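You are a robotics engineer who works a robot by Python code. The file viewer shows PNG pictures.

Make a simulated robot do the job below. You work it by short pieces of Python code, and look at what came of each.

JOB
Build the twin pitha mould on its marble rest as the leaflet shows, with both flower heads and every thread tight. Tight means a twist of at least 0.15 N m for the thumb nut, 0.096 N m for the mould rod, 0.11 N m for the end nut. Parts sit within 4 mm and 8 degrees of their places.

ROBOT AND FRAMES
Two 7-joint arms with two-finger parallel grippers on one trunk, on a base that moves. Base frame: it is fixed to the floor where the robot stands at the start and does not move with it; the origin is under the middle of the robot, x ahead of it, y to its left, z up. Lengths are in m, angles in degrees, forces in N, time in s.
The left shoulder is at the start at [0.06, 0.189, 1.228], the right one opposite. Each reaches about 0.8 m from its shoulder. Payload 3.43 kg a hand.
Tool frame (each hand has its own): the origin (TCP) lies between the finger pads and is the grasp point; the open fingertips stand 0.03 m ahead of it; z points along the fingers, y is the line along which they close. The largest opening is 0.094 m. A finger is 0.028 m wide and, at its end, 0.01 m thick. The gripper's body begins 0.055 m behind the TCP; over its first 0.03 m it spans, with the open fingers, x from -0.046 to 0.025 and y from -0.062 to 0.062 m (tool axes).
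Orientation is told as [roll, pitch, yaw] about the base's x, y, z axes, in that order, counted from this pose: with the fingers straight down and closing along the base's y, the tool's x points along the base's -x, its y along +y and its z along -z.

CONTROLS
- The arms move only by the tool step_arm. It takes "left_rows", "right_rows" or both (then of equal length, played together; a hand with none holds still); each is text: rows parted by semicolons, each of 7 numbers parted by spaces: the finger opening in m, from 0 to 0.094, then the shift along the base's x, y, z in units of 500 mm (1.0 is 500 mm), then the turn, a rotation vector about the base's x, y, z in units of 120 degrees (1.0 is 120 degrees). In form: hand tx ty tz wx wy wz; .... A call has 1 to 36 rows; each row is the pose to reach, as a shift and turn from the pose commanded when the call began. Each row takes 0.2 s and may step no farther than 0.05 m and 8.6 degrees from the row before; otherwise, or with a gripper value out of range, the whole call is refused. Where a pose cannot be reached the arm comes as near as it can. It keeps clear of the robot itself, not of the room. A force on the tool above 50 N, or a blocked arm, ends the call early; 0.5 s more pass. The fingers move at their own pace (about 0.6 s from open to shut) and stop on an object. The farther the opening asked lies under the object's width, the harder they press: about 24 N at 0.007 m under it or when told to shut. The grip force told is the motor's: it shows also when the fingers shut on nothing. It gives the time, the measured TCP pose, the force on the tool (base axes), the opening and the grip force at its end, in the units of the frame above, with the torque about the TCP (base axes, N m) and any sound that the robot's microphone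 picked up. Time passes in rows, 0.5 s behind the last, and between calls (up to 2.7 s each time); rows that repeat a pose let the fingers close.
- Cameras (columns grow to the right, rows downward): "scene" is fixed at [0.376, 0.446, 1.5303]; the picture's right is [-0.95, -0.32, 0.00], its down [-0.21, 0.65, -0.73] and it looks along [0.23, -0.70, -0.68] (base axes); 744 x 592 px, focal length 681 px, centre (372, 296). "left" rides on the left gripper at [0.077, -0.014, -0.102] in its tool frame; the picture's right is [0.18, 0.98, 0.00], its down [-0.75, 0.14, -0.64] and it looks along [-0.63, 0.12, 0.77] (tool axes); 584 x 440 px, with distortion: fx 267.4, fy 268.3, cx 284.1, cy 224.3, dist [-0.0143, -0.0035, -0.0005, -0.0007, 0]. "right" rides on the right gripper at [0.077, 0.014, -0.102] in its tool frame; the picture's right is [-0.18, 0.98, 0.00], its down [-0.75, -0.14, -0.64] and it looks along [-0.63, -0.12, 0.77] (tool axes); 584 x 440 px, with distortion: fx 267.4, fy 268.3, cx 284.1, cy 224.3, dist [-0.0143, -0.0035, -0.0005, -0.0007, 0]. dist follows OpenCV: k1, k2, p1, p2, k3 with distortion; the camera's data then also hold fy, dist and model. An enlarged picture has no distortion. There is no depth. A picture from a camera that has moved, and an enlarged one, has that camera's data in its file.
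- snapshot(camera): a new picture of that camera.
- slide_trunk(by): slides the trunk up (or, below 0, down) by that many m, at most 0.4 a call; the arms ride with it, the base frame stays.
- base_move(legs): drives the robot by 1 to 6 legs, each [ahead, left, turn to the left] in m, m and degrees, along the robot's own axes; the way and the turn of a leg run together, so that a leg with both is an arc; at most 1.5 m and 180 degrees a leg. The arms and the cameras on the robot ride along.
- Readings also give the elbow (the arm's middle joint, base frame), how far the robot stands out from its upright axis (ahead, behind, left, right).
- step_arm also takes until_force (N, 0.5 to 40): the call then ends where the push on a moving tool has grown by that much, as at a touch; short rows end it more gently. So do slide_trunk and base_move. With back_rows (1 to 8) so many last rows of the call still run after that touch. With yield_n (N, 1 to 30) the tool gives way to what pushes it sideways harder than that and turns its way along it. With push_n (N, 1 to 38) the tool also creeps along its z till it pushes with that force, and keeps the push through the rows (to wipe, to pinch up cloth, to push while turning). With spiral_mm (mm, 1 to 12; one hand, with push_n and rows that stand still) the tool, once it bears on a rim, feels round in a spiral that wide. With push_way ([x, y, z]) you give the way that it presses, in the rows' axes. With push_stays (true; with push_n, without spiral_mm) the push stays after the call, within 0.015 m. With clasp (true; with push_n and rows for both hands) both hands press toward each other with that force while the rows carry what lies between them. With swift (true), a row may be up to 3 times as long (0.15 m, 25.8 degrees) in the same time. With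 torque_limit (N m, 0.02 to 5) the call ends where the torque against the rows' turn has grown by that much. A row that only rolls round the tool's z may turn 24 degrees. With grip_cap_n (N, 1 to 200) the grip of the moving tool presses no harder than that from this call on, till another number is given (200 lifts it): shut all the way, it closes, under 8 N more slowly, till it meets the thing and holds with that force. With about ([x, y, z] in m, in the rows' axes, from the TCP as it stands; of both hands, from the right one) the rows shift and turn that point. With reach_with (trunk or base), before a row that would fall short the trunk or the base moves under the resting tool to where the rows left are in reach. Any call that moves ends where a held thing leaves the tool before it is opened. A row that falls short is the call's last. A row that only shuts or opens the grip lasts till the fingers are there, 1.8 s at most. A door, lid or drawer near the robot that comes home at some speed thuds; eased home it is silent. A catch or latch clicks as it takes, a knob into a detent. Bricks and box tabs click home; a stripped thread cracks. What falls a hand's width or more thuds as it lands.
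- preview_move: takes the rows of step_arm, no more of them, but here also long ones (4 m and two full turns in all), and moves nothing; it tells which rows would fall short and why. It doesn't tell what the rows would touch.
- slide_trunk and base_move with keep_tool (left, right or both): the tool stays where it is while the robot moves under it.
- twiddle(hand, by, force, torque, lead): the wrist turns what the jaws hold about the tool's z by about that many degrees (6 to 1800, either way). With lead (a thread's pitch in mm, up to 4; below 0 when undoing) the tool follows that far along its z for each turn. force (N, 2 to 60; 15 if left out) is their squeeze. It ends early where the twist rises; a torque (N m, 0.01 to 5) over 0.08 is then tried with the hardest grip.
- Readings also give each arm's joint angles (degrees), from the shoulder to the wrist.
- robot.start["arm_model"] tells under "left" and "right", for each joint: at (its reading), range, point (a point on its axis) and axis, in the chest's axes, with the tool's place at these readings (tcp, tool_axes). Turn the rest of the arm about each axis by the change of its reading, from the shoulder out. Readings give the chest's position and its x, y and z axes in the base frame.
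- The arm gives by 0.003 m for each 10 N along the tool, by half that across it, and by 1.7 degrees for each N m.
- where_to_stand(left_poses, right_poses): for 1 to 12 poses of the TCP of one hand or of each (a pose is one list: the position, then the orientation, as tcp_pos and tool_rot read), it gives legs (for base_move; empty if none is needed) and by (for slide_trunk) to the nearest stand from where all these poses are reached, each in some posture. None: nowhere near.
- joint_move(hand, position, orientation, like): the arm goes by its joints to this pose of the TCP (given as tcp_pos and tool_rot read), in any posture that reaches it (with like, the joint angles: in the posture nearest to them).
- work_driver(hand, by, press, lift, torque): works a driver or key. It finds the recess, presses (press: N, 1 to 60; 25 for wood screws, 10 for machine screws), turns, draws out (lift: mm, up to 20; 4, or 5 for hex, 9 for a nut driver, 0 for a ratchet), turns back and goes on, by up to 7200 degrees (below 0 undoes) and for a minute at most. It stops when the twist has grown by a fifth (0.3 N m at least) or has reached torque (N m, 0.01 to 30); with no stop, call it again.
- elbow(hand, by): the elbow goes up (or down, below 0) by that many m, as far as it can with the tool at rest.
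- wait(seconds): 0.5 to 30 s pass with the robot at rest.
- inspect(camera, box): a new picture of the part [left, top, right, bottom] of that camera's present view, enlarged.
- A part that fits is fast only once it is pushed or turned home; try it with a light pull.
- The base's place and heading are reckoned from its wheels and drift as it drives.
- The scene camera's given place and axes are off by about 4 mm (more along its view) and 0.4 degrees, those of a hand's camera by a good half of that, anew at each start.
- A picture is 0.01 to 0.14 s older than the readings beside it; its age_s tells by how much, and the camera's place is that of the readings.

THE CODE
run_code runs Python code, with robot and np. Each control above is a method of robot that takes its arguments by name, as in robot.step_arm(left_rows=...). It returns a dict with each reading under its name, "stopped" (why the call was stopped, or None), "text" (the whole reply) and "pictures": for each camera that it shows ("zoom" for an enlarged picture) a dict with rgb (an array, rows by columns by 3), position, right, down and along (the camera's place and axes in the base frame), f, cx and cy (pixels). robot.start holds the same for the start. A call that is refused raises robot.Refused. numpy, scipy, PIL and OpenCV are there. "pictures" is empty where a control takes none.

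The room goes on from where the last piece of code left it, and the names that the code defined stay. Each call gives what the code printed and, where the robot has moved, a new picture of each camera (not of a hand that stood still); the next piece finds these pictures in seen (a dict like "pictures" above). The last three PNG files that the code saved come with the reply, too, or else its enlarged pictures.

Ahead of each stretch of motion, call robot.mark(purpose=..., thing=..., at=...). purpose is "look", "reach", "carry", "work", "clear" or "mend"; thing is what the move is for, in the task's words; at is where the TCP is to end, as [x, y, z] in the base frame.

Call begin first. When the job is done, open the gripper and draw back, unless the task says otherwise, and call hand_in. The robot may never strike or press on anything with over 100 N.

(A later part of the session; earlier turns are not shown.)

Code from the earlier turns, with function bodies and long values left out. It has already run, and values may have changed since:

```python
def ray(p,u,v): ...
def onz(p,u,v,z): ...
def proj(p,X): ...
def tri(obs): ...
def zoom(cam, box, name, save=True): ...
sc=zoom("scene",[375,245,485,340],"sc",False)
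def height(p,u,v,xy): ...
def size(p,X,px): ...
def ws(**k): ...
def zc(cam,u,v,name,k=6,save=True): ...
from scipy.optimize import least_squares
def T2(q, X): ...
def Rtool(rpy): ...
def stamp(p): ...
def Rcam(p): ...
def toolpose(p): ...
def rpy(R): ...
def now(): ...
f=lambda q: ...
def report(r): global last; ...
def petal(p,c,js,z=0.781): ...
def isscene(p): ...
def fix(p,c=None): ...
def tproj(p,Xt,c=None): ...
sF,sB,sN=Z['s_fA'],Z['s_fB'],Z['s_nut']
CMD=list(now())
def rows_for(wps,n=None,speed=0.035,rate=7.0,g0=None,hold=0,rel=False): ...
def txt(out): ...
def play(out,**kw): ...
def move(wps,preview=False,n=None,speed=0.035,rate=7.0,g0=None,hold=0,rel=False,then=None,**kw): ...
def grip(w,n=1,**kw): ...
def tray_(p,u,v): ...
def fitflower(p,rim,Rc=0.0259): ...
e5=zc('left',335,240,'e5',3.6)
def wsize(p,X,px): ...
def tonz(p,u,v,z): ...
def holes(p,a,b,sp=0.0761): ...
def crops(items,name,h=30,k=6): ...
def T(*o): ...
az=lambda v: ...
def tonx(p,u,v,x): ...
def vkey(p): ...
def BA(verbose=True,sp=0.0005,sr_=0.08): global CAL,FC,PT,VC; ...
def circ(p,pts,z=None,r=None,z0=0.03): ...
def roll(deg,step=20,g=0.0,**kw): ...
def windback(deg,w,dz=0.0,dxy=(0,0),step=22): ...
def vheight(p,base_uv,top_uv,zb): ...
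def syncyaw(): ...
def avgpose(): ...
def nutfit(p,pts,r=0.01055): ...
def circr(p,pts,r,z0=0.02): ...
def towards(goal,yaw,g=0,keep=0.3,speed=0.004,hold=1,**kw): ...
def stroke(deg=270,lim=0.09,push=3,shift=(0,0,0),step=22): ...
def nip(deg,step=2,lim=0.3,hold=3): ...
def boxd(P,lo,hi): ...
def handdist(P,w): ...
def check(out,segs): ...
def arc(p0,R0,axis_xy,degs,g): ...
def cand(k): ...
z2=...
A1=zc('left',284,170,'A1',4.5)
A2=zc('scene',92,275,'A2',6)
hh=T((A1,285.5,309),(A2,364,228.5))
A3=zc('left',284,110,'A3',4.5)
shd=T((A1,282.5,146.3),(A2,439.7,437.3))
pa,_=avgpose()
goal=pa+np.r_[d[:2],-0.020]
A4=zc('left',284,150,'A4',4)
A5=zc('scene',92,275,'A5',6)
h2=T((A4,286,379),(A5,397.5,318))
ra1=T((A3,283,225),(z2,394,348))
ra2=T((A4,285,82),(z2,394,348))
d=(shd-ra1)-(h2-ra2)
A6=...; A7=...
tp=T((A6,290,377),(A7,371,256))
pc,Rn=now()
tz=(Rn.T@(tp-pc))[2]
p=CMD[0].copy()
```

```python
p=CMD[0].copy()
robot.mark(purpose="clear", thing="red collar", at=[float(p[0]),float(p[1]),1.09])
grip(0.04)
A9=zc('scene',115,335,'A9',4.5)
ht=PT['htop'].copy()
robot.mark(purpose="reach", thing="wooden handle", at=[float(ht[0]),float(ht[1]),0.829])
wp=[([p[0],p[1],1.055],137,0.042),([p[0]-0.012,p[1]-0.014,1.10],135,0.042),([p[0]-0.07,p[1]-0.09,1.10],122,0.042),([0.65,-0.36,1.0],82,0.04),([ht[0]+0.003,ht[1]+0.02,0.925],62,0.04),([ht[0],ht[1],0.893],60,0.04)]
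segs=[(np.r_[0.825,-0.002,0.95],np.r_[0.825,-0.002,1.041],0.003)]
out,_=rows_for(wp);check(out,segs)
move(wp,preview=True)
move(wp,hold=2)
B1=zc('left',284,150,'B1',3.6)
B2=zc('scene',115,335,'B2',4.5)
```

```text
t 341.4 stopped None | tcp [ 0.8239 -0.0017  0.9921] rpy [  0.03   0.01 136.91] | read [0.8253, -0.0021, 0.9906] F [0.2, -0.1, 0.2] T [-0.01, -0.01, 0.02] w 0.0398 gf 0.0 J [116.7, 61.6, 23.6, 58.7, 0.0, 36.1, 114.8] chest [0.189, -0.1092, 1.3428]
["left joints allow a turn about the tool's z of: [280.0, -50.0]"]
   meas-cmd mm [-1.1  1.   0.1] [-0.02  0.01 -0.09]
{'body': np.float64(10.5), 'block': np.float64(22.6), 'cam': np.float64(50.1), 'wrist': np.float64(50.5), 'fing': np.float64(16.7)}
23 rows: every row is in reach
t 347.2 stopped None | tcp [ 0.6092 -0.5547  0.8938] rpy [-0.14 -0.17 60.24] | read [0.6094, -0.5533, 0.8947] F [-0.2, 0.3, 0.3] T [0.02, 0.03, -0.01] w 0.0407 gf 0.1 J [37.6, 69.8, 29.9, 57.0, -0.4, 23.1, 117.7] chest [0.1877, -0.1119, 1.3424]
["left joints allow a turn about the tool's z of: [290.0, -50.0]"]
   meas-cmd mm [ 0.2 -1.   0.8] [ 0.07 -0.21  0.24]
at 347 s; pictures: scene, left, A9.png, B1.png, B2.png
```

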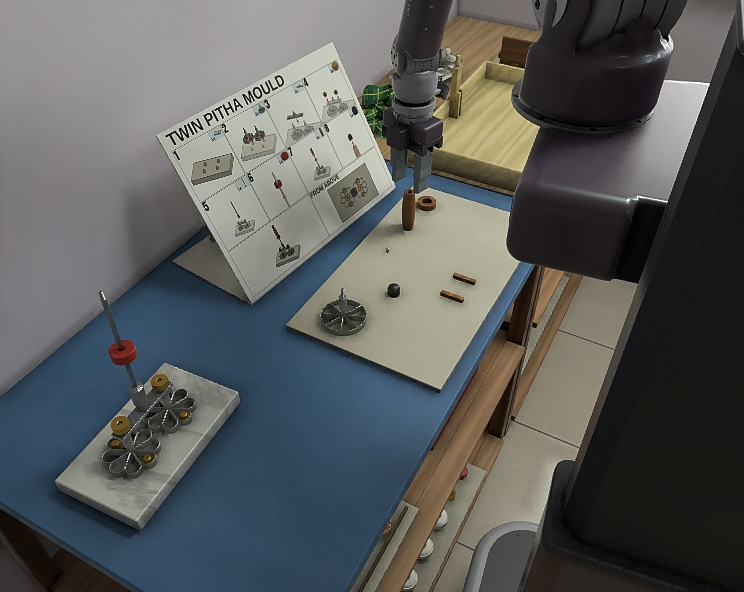

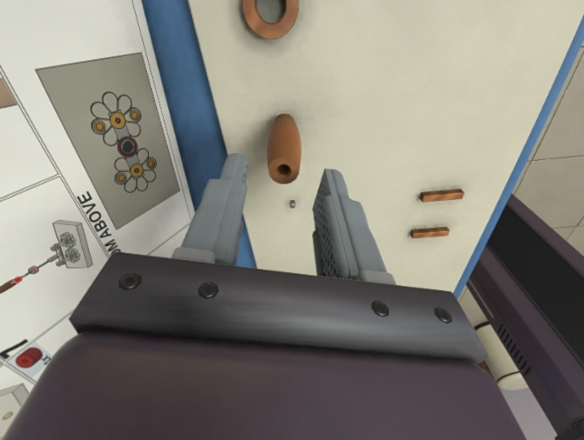

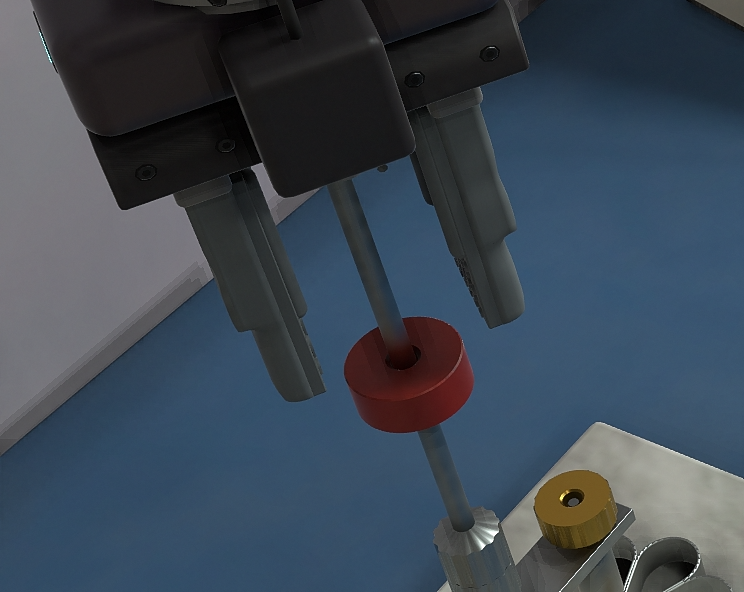

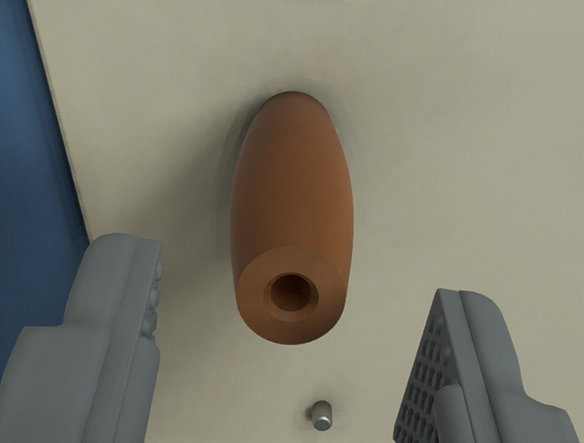

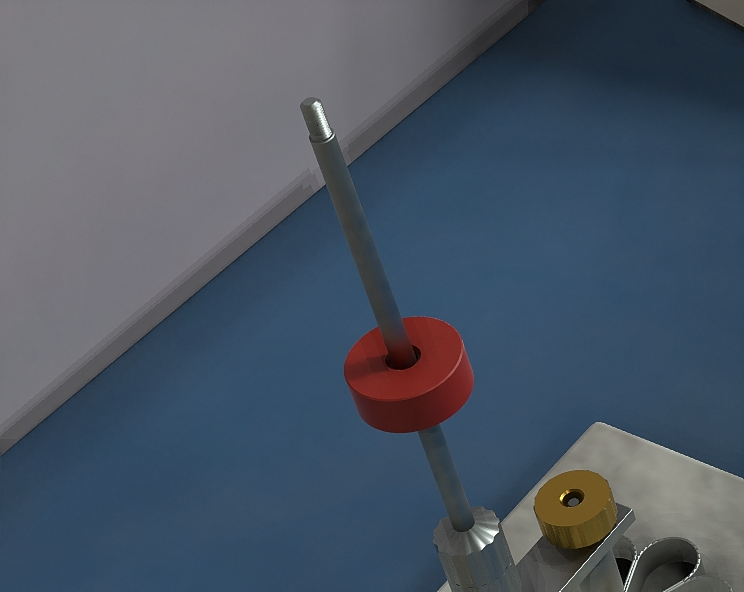

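```python
print('collar top',height(fix(B2),403,357,[0.825,-0.002]))
pa,R_=avgpose();c=tonz(B1,290.5,297,pa[2]-ht[2]);print(c*1e3)
goal=pa+R_@c;goal[2]=ht[2]-0.02;print(goal)
move([(np.r_[goal[:2],0.865],60,0.038),(goal,60,0.034)],speed=0.012,hold=1)
B3=zc('left',284,205,'B3',2.8)
```

```text
collar top [ 0.8247 -0.0023  0.9514]
[-0.3166  0.8642 45.4972]
[ 0.6089 -0.5533  0.8287]
t 348.9 stopped None | tcp [ 0.6094 -0.5515  0.8281] rpy [-0.12 -0.08 60.34] | read [0.6088, -0.5515, 0.8301] F [-0.3, 0.0, -0.1] T [-0.01, -0.02, 0.01] w 0.0342 gf 0.1 J [37.7, 84.9, 25.3, 46.0, -0.2, 23.6, 117.4] chest [0.1878, -0.112, 1.3424]
["left joints allow a turn about the tool's z of: [290.0, -50.0]"]
   meas-cmd mm [ 0.5  1.8 -0.7] [ 0.01 -0.15  0.34]
at 349 s; pictures: scene, left, B3.png
```

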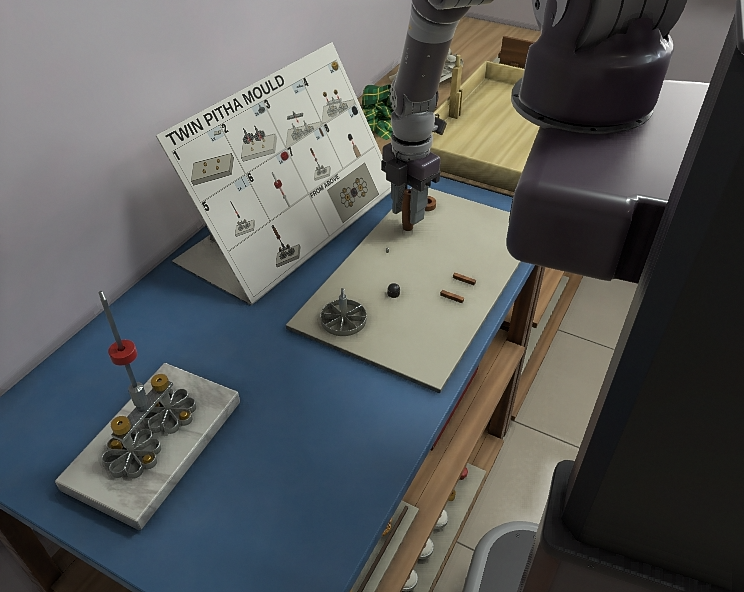

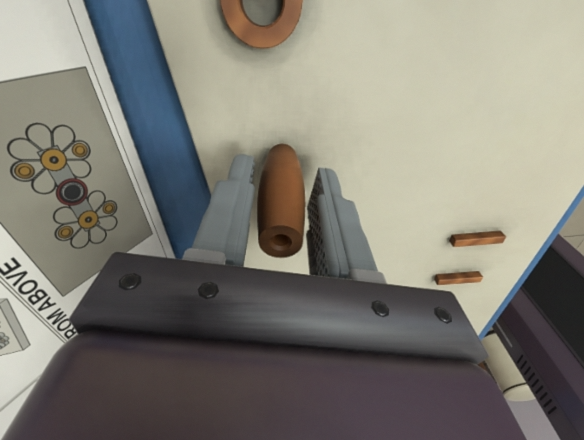

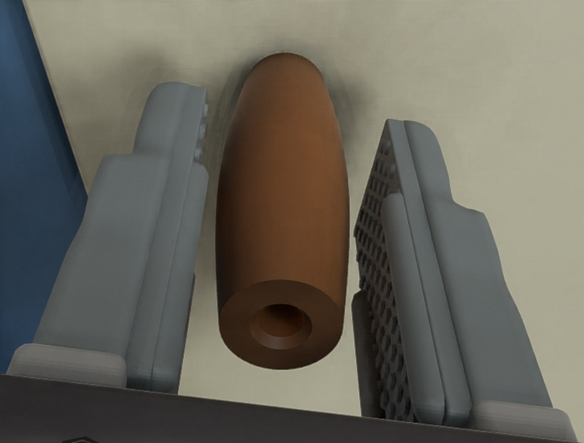

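```python
pa,R_=avgpose();c=tonz(B3,281,327,pa[2]-ht[2]);print(c*1e3)
sh=R_@[c[0]*0.7,c[1]-0.0003,0];sh[2]=0;s_=sh/0.5;print(sh*1e3)
play([np.r_[0.031,s_,0,0,0],np.r_[0.028,s_,0,0,0],np.r_[0,s_,0,0,0]])
B4=zc('left',284,205,'B4',2.8)
B5=zc('scene',410,205,'B5',6)
```

```text
[  0.5491  -0.5598 -19.6599]
[ 0.5569 -0.7595  0.    ]
t 349.6 stopped None | tcp [ 0.6111 -0.5528  0.8285] rpy [-0.04 -0.14 60.18] | read [0.6094, -0.5531, 0.8299] F [0.0, -0.2, 1.0] T [-0.03, -0.03, 0.01] w 0.0236 gf 23.9 J [37.8, 85.2, 25.0, 45.7, -0.3, 24.0, 117.5] chest [0.1877, -0.1119, 1.3424]
["left joints allow a turn about the tool's z of: [290.0, -50.0]"]
   meas-cmd mm [ 1.7  1.2 -0.3] [ 0.1  -0.1   0.18]
at 350 s; pictures: scene, left, B4.png, B5.png
```

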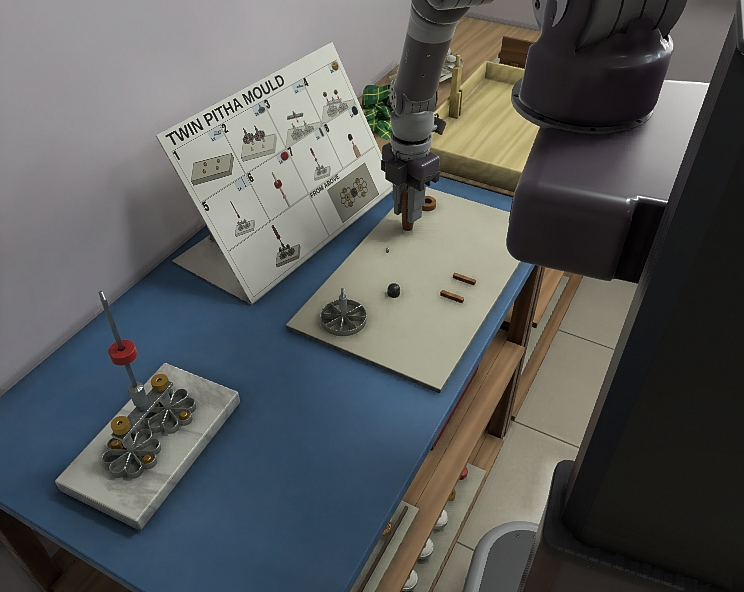

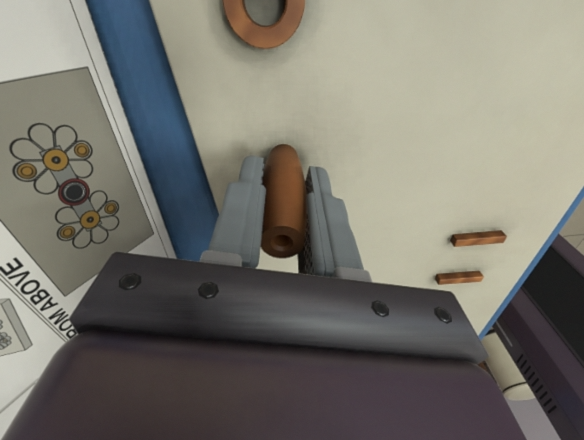

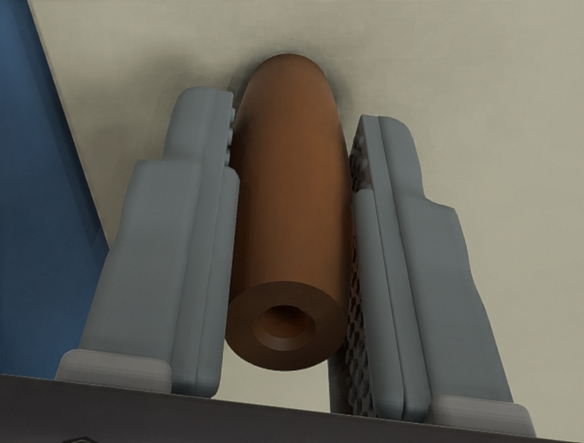

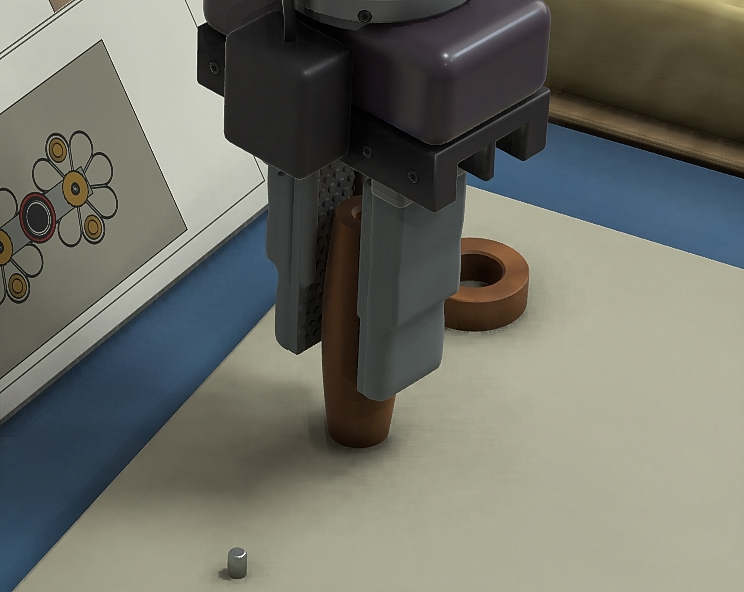

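```python
rt=np.array([0.8247,-0.0020,1.041])
robot.mark(purpose="carry", thing="wooden handle", at=[float(rt[0]),float(rt[1]),1.011])
p=CMD[0].copy()
wp=[([p[0]+0.0005,p[1]+0.0005,0.865],60,0),([0.625,-0.47,0.975],70,0),([0.69,-0.25,1.10],100,0),([rt[0]-0.035,rt[1]-0.045,1.137],131,0),([rt[0],rt[1],1.124],137,0)]
move(wp,preview=True)
move(wp,hold=3)
C1=zc('left',284,180,'C1',2.8)
C2=zc('scene',88,255,'C2',5)
```

```text
22 rows: every row is in reach
t 355.3 stopped None | tcp [ 0.8248 -0.0044  1.1226] rpy [ -0.16  -0.11 136.98] | read [0.8248, -0.0037, 1.1223] F [0.1, -1.1, -0.5] T [0.02, -0.01, 0.01] w 0.0235 gf 24.1 J [116.3, 43.3, 22.4, 68.2, -0.3, 45.9, 115.5] chest [0.1874, -0.1093, 1.3411]
["left joints allow a turn about the tool's z of: [280.0, -50.0]"]
   meas-cmd mm [ 0.1 -2.4 -1.4] [ 0.19 -0.03 -0.02]
at 355 s; pictures: scene, left, C1.png, C2.png
```

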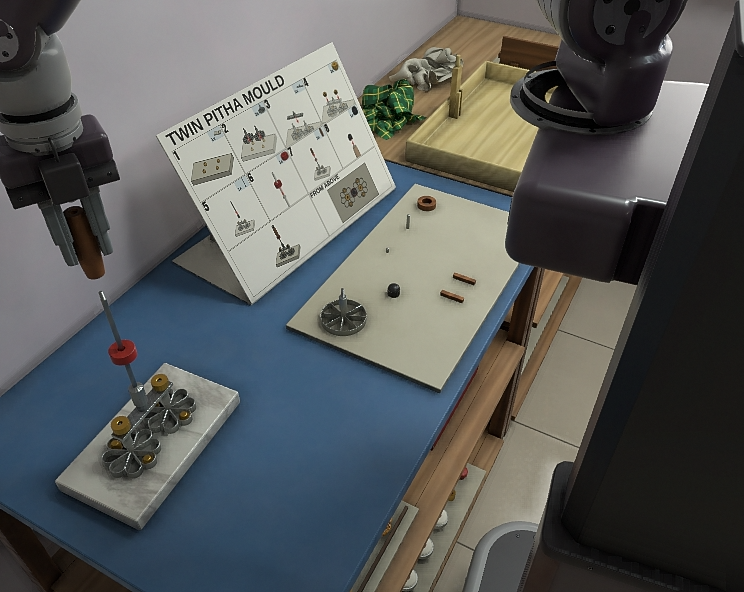

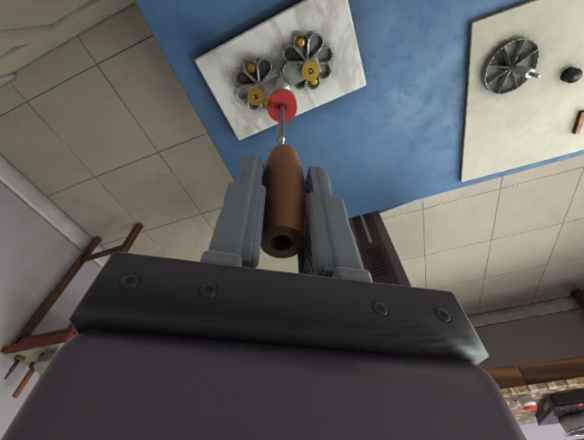

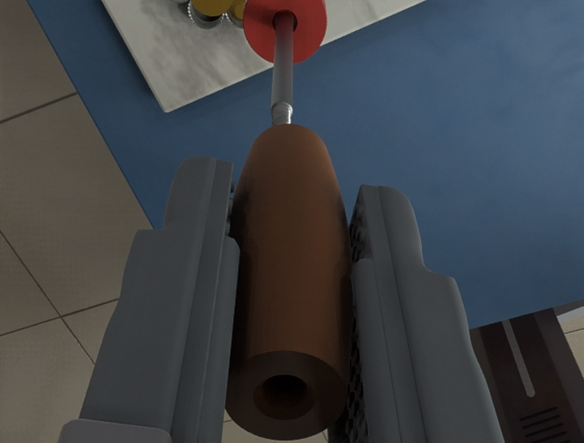

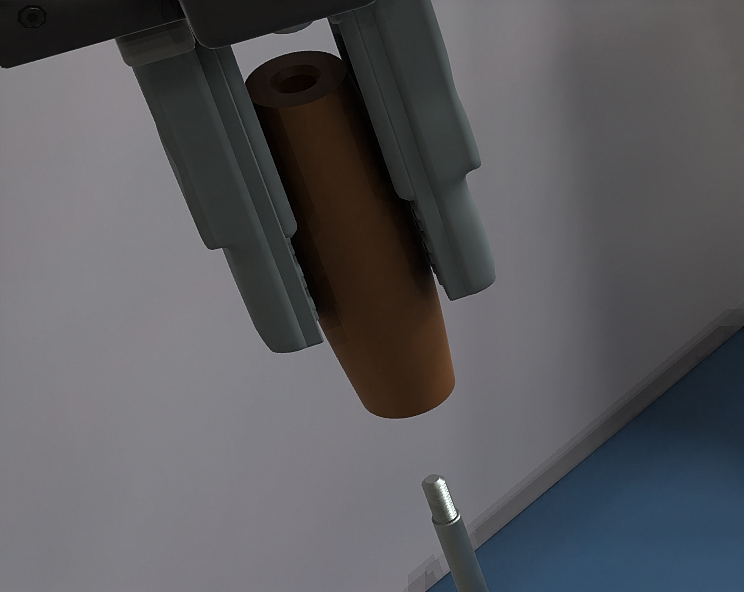

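```python
C3=zc('left',284,145,'C3',6)
C4=zc('scene',97,272,'C4',6)
crops([(C1,283,397),(C2,294,79)],'cr',h=66,k=3)
```

```text
at 355 s; pictures: C3.png, C4.png, cr.png
```

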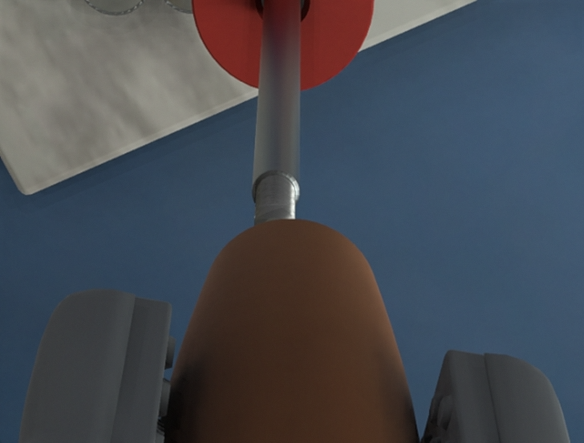

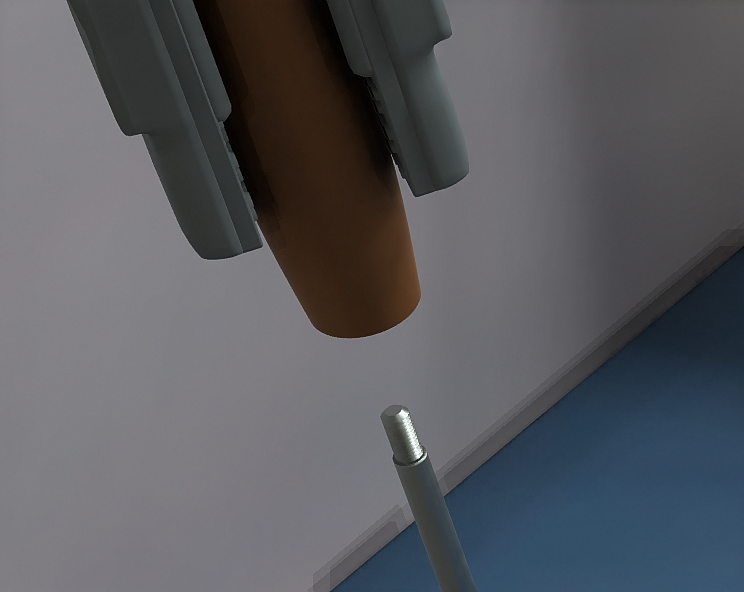

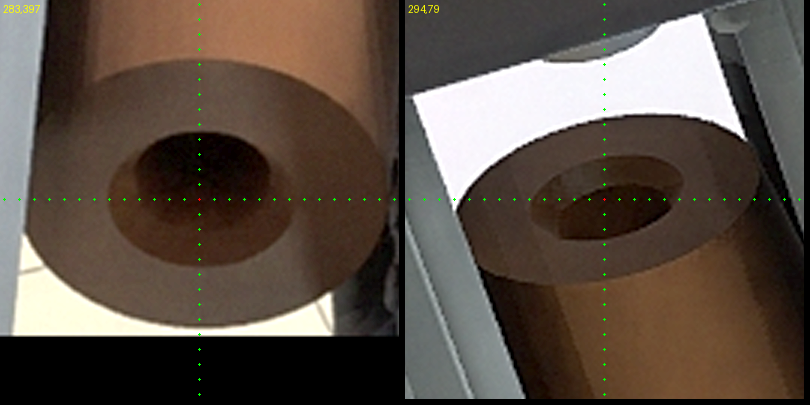

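```python
top=T((C1,283.5,397.3),(C2,294.7,78.5))
def rimfit(obs,X0,r=None):
    def res(x):
        rr_=r if r is not None else x[3]
        return np.array([np.linalg.norm(onz(fix(p),u,v,x[2])[:2]-x[:2])-rr_ for p,u,v in obs])*1e3
    s=least_squares(res,np.r_[X0,0.009] if r is None else X0,x_scale=1e-3);print('rim',s.x,'rms',s.fun.std());return s.x
rimfit([(C1,283,350),(C1,283,440),(C1,346,397),(C1,240,422),(C2,245,84),(C2,347,69),(C2,305,50.5),(C2,280,107)],top)
bot=rimfit([(C3,293,219),(C3,256,225),(C3,330,228),(C3,232,240),(C3,353,244),(C4,349,338),(C4,325,334),(C4,315,327),(C4,385,331),(C4,408,317),(C4,420,299)],top-[0,0,0.08],r=0.009)
shd=T((C3,276,193),(C4,410,455));print('lean',(bot[:3]-top)*1e3,'d',(shd-bot[:3])*1e3)
```

```text
[ 0.8258 -0.0054  1.1433] [0.32, 0.32]
rim [ 0.8256 -0.0057  1.1432  0.0094] rms 0.22585628604196922
rim [ 0.8259 -0.0059  1.0626] rms 0.17794852926956906
    [ 0.8254 -0.003   1.0291] [0.11, 0.11]
lean [  0.064   -0.4306 -80.6888] d [ -0.4959   2.8965 -33.4566]
at 355 s; pictures: none, as the robot has not moved
```

```python
d=shd-bot[:3];pa,_=avgpose();goal=pa+np.r_[d[:2],-0.018]
towards(goal,137)
C5=zc('left',284,145,'C5',6)
C6=zc('scene',97,272,'C6',6)
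```

```text
t 356.8 stopped None | tcp [0.8239 0.0001 1.1032] rpy [ -0.25  -0.2  136.9 ] | read [0.8229, -0.0009, 1.1051] F [0.2, 0.6, 0.1] T [0.02, 0.03, 0.02] w 0.0236 gf 24.5 J [116.7, 45.4, 22.9, 67.2, -0.3, 44.2, 115.1] chest [0.1874, -0.1092, 1.3411]
["left joints allow a turn about the tool's z of: [280.0, -50.0]"]
   meas-cmd mm [-0.4  0.6 -1.7] [ 0.32 -0.02 -0.1 ]
at 357 s; pictures: scene, left, C5.png, C6.png
```

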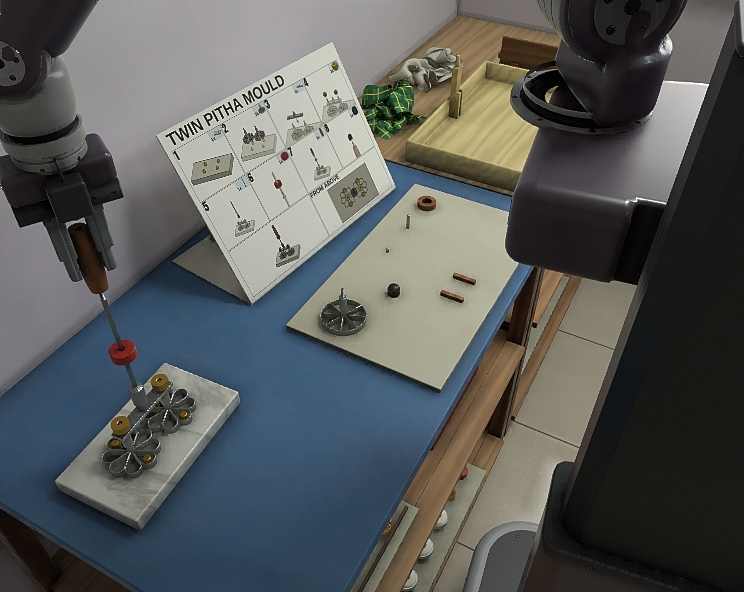

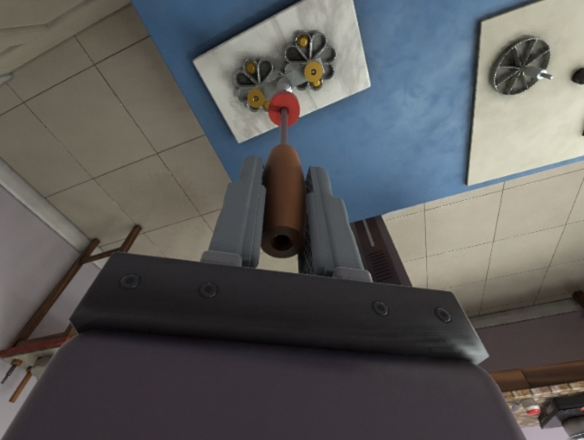

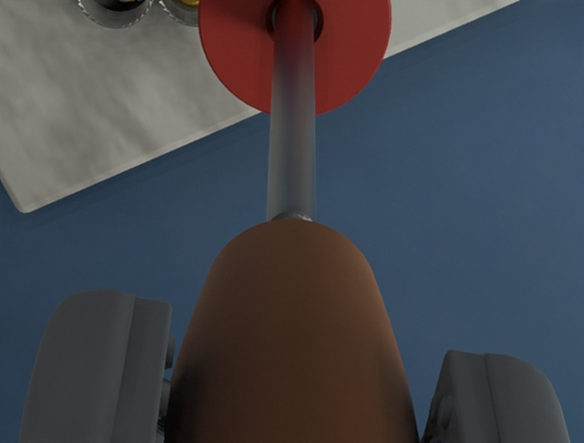

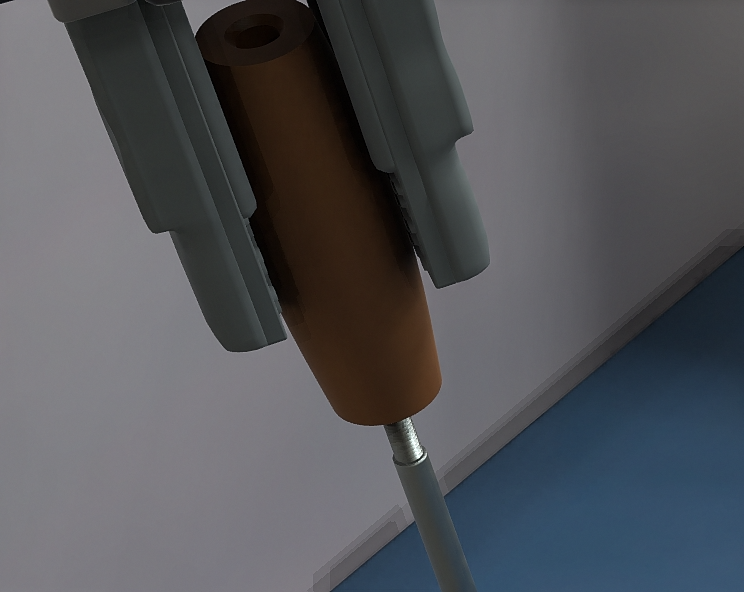

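```python
bot2=rimfit([(C5,293,219),(C5,256,225),(C5,330,228),(C5,232,240),(C5,353,244),(C6,370,426),(C6,346,422),(C6,336,415),(C6,406,419),(C6,429,405),(C6,441,386)],top-[0,0,0.1],r=0.009)
shd2=T((C5,291.5,235),(C6,410,455));d=shd2-bot2;print(d*1e3)
if np.linalg.norm(d[:2])<0.002:
    p=CMD[0].copy();dd=d[:2]*0.7
    r=move([(p+np.r_[dd,-0.003],137,0),(p+np.r_[dd,-0.028],137,0)],speed=0.003,until_force=3)
    if not r['stopped']:
        p=CMD[0].copy()
        r=move([(p+[0,0,-0.070],137,0)],speed=0.0045,until_force=3)
    C7=zc('left',284,200,'C7',2.8)
    C8=zc('scene',112,320,'C8',4.5)
```

```text
rim [ 0.8251 -0.0022  1.0449] rms 0.44683247701662654
    [ 0.8255 -0.0021  1.0295] [0.76, 0.76]
[  0.354    0.0382 -15.484 ]
t 359.2 stopped None | tcp [ 0.8243 -0.0002  1.0763] rpy [  0.1   -0.1  136.88] | read [0.8244, 0.0015, 1.0766] F [-0.5, -1.1, 0.3] T [-0.03, 0.0, 0.01] w 0.0236 gf 23.8 J [116.9, 49.2, 23.5, 65.2, -0.1, 42.1, 114.8] chest [0.1874, -0.1094, 1.3411]
["left joints allow a turn about the tool's z of: [280.0, -50.0]"]
   meas-cmd mm [-0.2  0.4 -0.7] [-0.01  0.14 -0.12]
t 363.1 stopped stopped in row 17 (left hand): the force on the tool changed by as much as was asked; the commanded pose now lies on the row's line, as far along as the tool got | tcp [ 0.823  -0.0005  1.0095] rpy [ -0.03  -0.09 136.96] | read [0.8233, -0.0012, 1.0106] F [1.0, -0.2, 0.4] T [-0.02, -0.01, -0.01] w 0.0235 gf 24.1 J [116.8, 58.4, 24.4, 60.2, -0.2, 37.0, 115.0] chest [0.1877, -0.1092, 1.3411]
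["left joints allow a turn about the tool's z of: [280.0, -50.0]", "stopped in row 17 (left hand): the force on the tool changed by as much as was asked; the commanded pose now lies on the row's line, as far along as the tool got"]
   meas-cmd mm [0. 0. 0.] [0. 0. 0.]
at 363 s; pictures: scene, left, C7.png, C8.png
```

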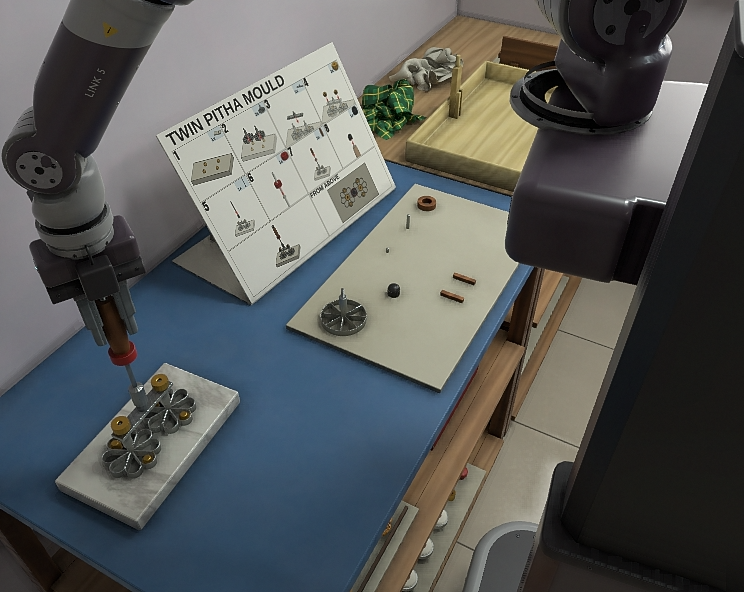

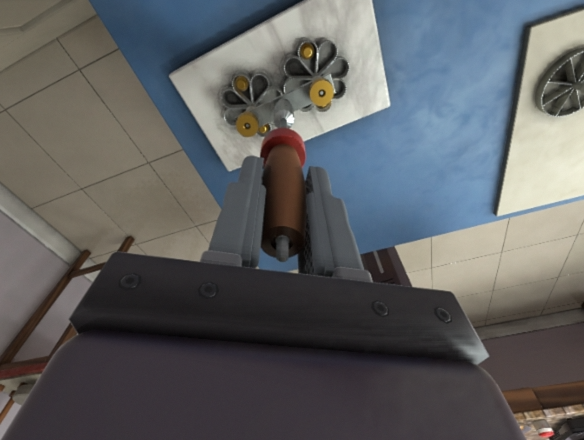

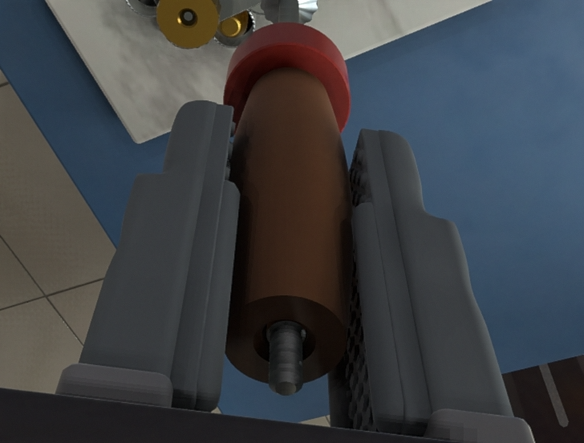

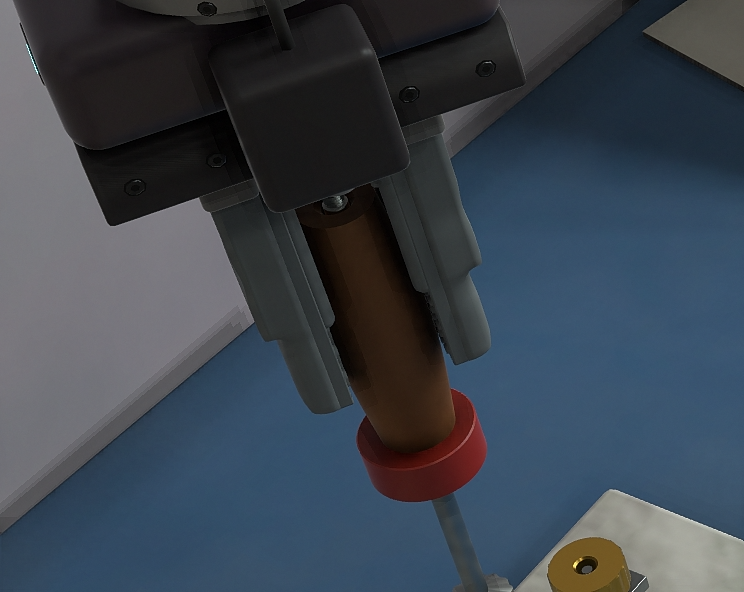

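```python
p=CMD[0].copy()
robot.mark(purpose="clear", thing="wooden handle", at=[float(p[0]),float(p[1]),1.09])
grip(0.04)
en=T((sF,113,183),(e5,477,232));print(en,onz(fix(sc),146,305,0.7685))
en=onz(fix(sc),146,305,0.7685)
robot.mark(purpose="reach", thing="end nut", at=[float(en[0]),float(en[1]),0.801])
wp=[([p[0],p[1],1.06],137,0.042),([p[0]-0.012,p[1]-0.014,1.10],135,0.042),([p[0]-0.07,p[1]-0.09,1.09],120,0.04),([0.63,-0.29,0.96],86,0.038),([en[0]+0.002,en[1]+0.008,0.885],76,0.038),([en[0],en[1],0.845],75,0.038)]
segs=[(np.r_[0.825,-0.002,0.95],np.r_[0.825,-0.002,1.03],0.012),(np.r_[0.825,-0.002,1.03],np.r_[0.825,-0.002,1.041],0.003),(np.r_[0.648,-0.288,0.77],np.r_[0.648,-0.288,0.836],0.006)]
out,_=rows_for(wp);check(out,segs)
move(wp,preview=True)
move(wp,hold=2)
D1=zc('left',284,160,'D1',4.5)
D2=zc('scene',394,280,'D2',6)
D3=zc('scene',112,325,'D3',4.5)
```

```text
t 363.8 stopped None | tcp [ 0.8228 -0.0003  1.0096] rpy [  0.    -0.1  136.97] | read [0.8231, -0.0011, 1.0107] F [0.3, 0.1, 0.2] T [-0.05, -0.02, -0.01] w 0.0397 gf 0.0 J [116.8, 58.5, 24.3, 60.1, -0.2, 37.0, 114.9] chest [0.1875, -0.1092, 1.3411]
["left joints allow a turn about the tool's z of: [280.0, -50.0]"]
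   meas-cmd mm [-0.3  0.2  0.1] [-0.02  0.03  0.  ]
    [ 0.5902 -0.3726  0.7848] [0.16, 0.16]
[ 0.5902 -0.3726  0.7848] [ 0.5896 -0.3726  0.7685]
{'body': np.float64(28.2), 'block': np.float64(37.9), 'cam': np.float64(64.2), 'wrist': np.float64(68.2), 'fing': np.float64(8.0)}
19 rows: every row is in reach
t 368.8 stopped None | tcp [ 0.5919 -0.3747  0.8445] rpy [ 0.16  0.13 75.4 ] | read [0.5914, -0.3757, 0.8435] F [-0.1, -1.2, -1.0] T [0.0, 0.01, 0.02] w 0.0387 gf 0.0 J [54.3, 55.9, 64.3, 58.7, 11.9, 1.0, 103.9] chest [0.187, -0.1113, 1.3408]
["left joints allow a turn about the tool's z of: [360.0, -220.0]"]
   meas-cmd mm [ 2.3 -2.1 -0.5] [-0.09  0.19  0.4 ]
at 369 s; pictures: scene, left, D1.png, D2.png, D3.png
```

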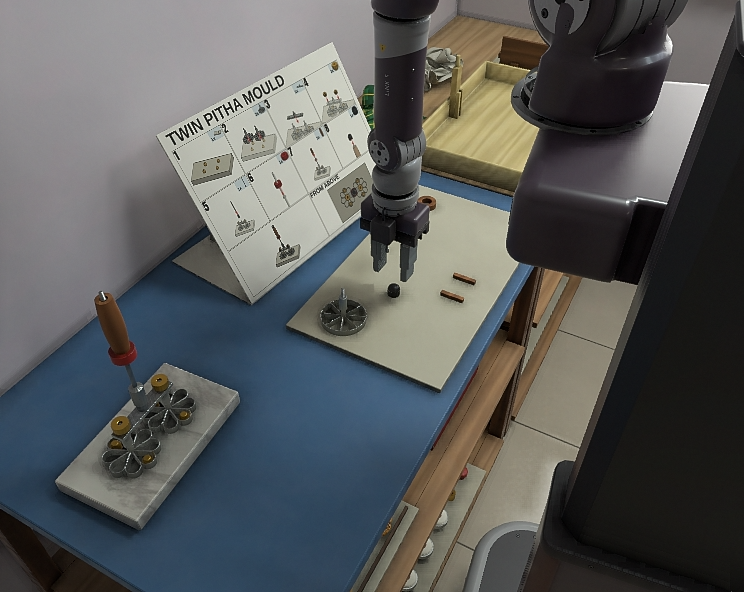

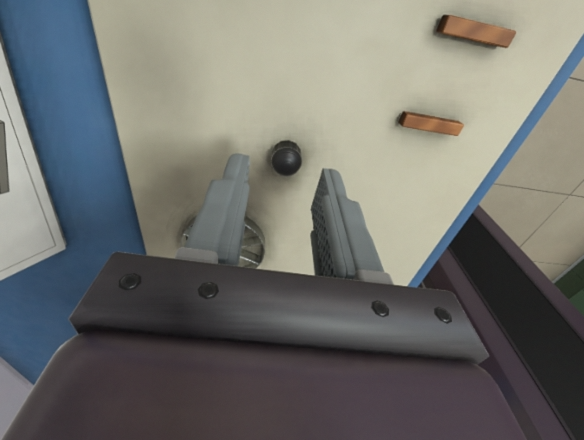

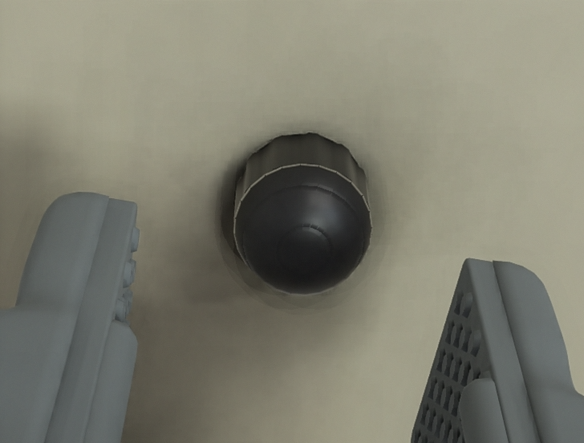

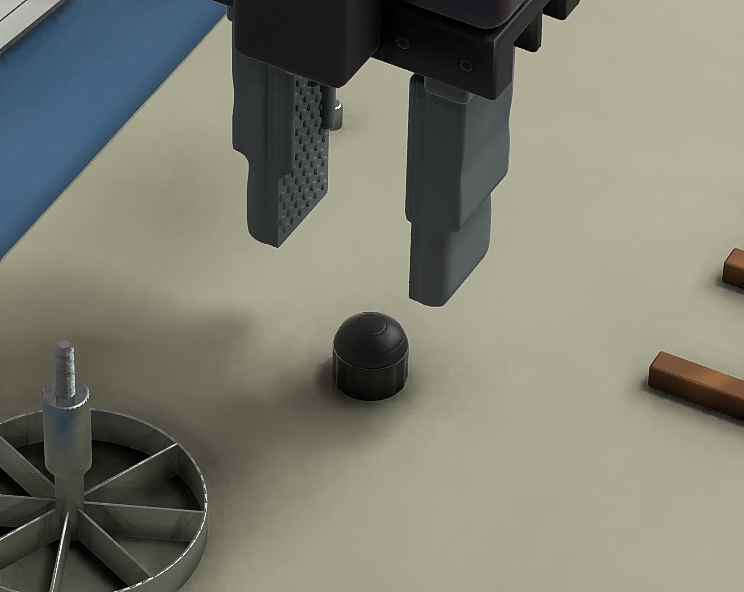

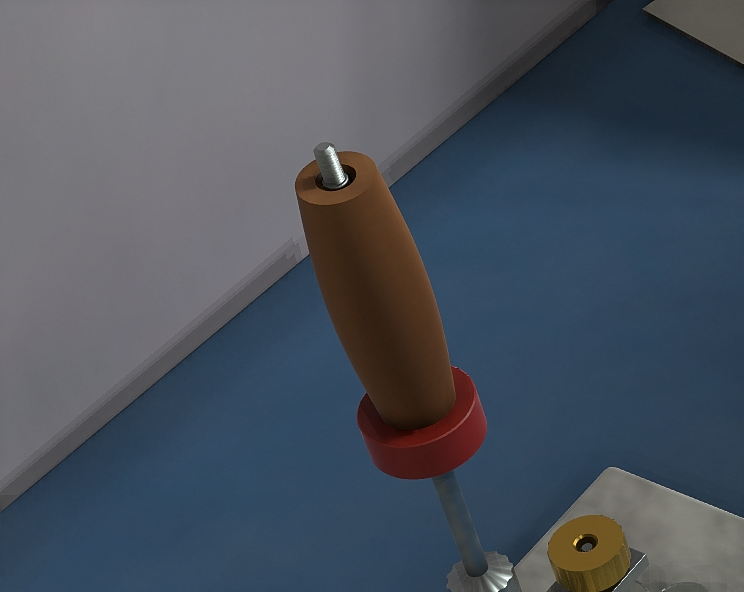

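```python
rim=rimfit([(D1,234,225),(D1,372,228),(D1,303,164),(D1,303,295),(D1,254,181),(D1,352,183),(D1,256,277),(D1,350,277),(D2,332,345),(D2,409,346),(D2,370,368),(D2,345,363),(D2,396,363)],en+[0,0,0.012])
print('bottom',height(fix(D2),370,401,rim[:2]+rim[3]*np.array([-0.255,0.967])))
pc,R_=now();pa,_=avgpose()
goal=rim[:3]+(pa-pc);goal[2]+=-0.0095+0.0295;print(goal)
move([(np.r_[goal[:2],0.82],75,0.034),(goal,75,0.031)],speed=0.009,hold=1)
D4=zc('left',284,185,'D4',5)
D5=zc('scene',394,280,'D5',6)
```

```text
rim [ 0.5895 -0.3715  0.782   0.0106] rms 0.20404004832236686
bottom [ 0.5868 -0.3612  0.7701]
[ 0.5892 -0.372   0.8016]
t 370.8 stopped None | tcp [ 0.5912 -0.372   0.8019] rpy [ 0.47 -0.15 75.03] | read [0.5916, -0.3718, 0.8035] F [0.1, -0.6, 0.0] T [-0.01, 0.0, -0.02] w 0.0316 gf 0.0 J [54.6, 67.6, 58.6, 53.7, 11.8, 0.3, 103.2] chest [0.187, -0.1115, 1.3408]
["left joints allow a turn about the tool's z of: [360.0, -220.0]"]
   meas-cmd mm [ 2.  -0.   0.4] [0.27 0.42 0.04]
at 371 s; pictures: scene, left, D4.png, D5.png
```

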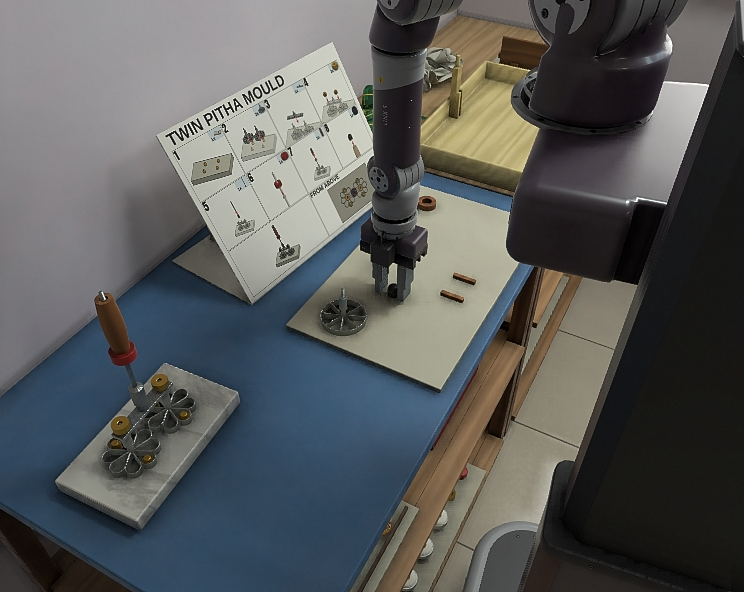

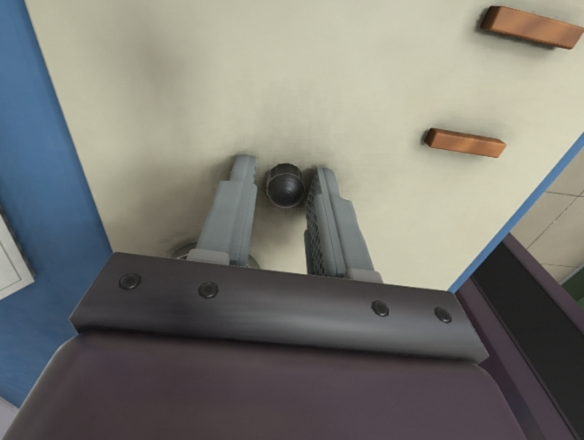

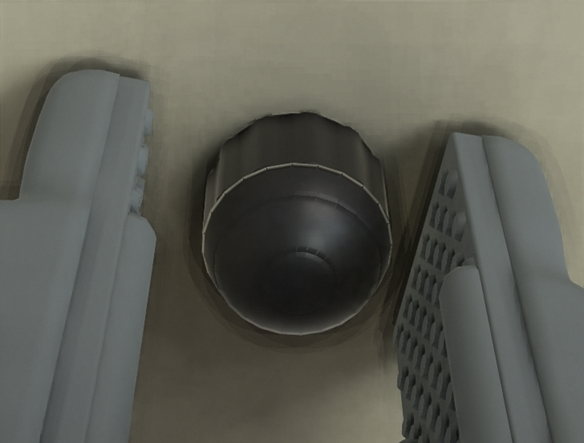

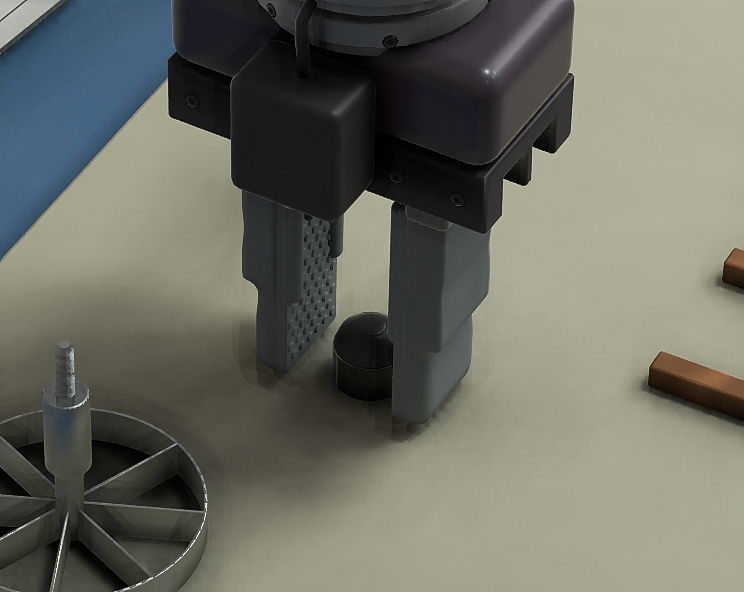

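```python
pa,R_=avgpose();zn=pa[2]-rim[2]
pts=[(202,245),(392,250),(298,163),(298,335),(229,188),(366,190),(232,311),(364,311)]
c,rms=circ(D4,pts,z=zn);print(zn,c*1e3,rms)
sh=R_@[c[0],c[1]-0.0003,0];sh[2]=-0.0005;s_=sh/0.5;print(sh*1e3)
play([np.r_[0.029,s_,0,0,0],np.r_[0.026,s_,0,0,0],np.r_[0,s_,0,0,0]])
D6=zc('left',284,185,'D6',5)
```

```text
0.020668507569157057 [ 0.8846  1.7041 10.7707] 0.251437264889022
[-1.5849 -0.4921 -0.5   ]
t 371.9 stopped None | tcp [ 0.5894 -0.3721  0.8024] rpy [ 0.13  0.15 74.84] | read [0.5892, -0.372, 0.8036] F [0.0, 0.7, -0.2] T [0.01, 0.01, -0.01] w 0.0201 gf 23.9 J [54.4, 66.1, 63.0, 49.7, 12.6, 1.2, 102.7] chest [0.1869, -0.1113, 1.3408]
["left joints allow a turn about the tool's z of: [360.0, -220.0]"]
   meas-cmd mm [1.8 0.4 1.4] [-0.11  0.17 -0.16]
at 372 s; pictures: scene, left, D6.png
```

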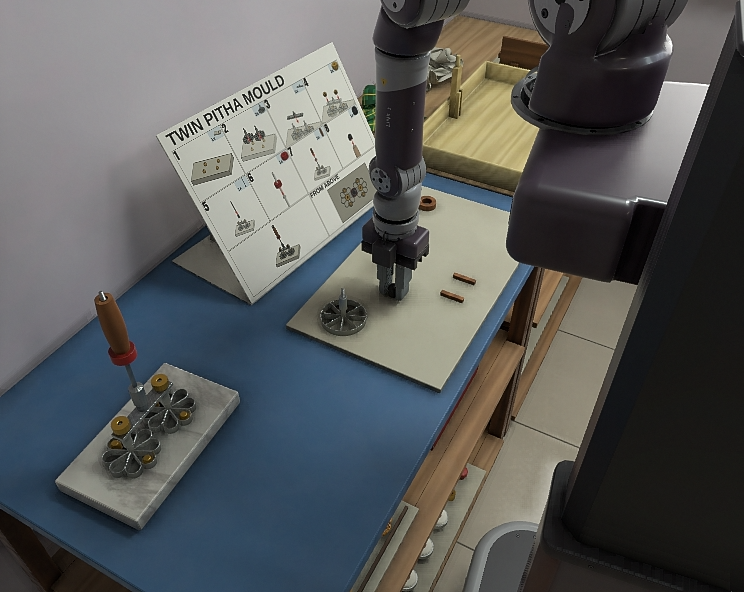

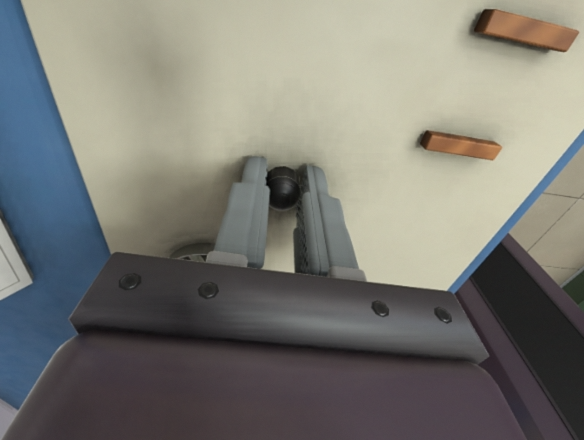

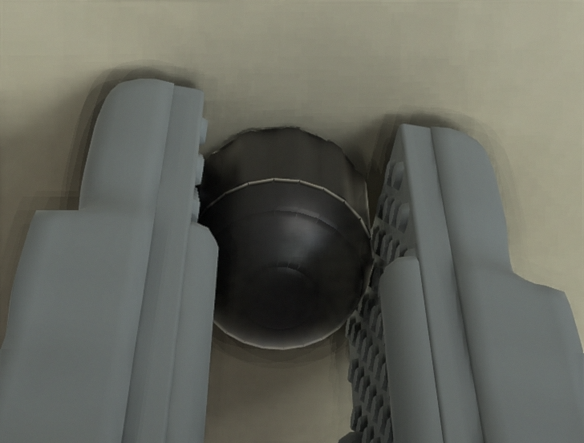

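```python
robot.mark(purpose="carry", thing="end nut", at=[float(rt[0]),float(rt[1]),1.067])
p=CMD[0].copy()
wp=[([p[0]+0.001,p[1],0.84],75,0),([0.615,-0.335,0.94],82,0),([0.70,-0.19,1.07],108,0),([rt[0]-0.035,rt[1]-0.04,1.11],132,0),([rt[0]+0.0003,rt[1]-0.0007,1.097],137,0)]
out,_=rows_for(wp);check(out,segs)
move(wp,preview=True)
move(wp,hold=3)
E1=zc('left',284,170,'E1',5)
E2=zc('scene',95,278,'E2',6)
```

```text
{'body': np.float64(71.4), 'block': np.float64(56.4), 'cam': np.float64(133.8), 'wrist': np.float64(87.2), 'fing': np.float64(23.0)}
18 rows: every row is in reach
t 376.8 stopped None | tcp [ 0.8239 -0.0023  1.0977] rpy [  0.33  -0.03 137.2 ] | read [0.8249, -0.0032, 1.0988] F [0.3, 0.7, 0.7] T [0.0, -0.02, 0.03] w 0.0201 gf 23.7 J [116.6, 53.1, 8.9, 76.4, 0.1, 41.8, 115.2] chest [0.1891, -0.1088, 1.3442]
["left joints allow a turn about the tool's z of: [280.0, -50.0]"]
   meas-cmd mm [-1.1  0.4  0.7] [-0.22  0.24  0.2 ]
at 377 s; pictures: scene, left, E1.png, E2.png
```

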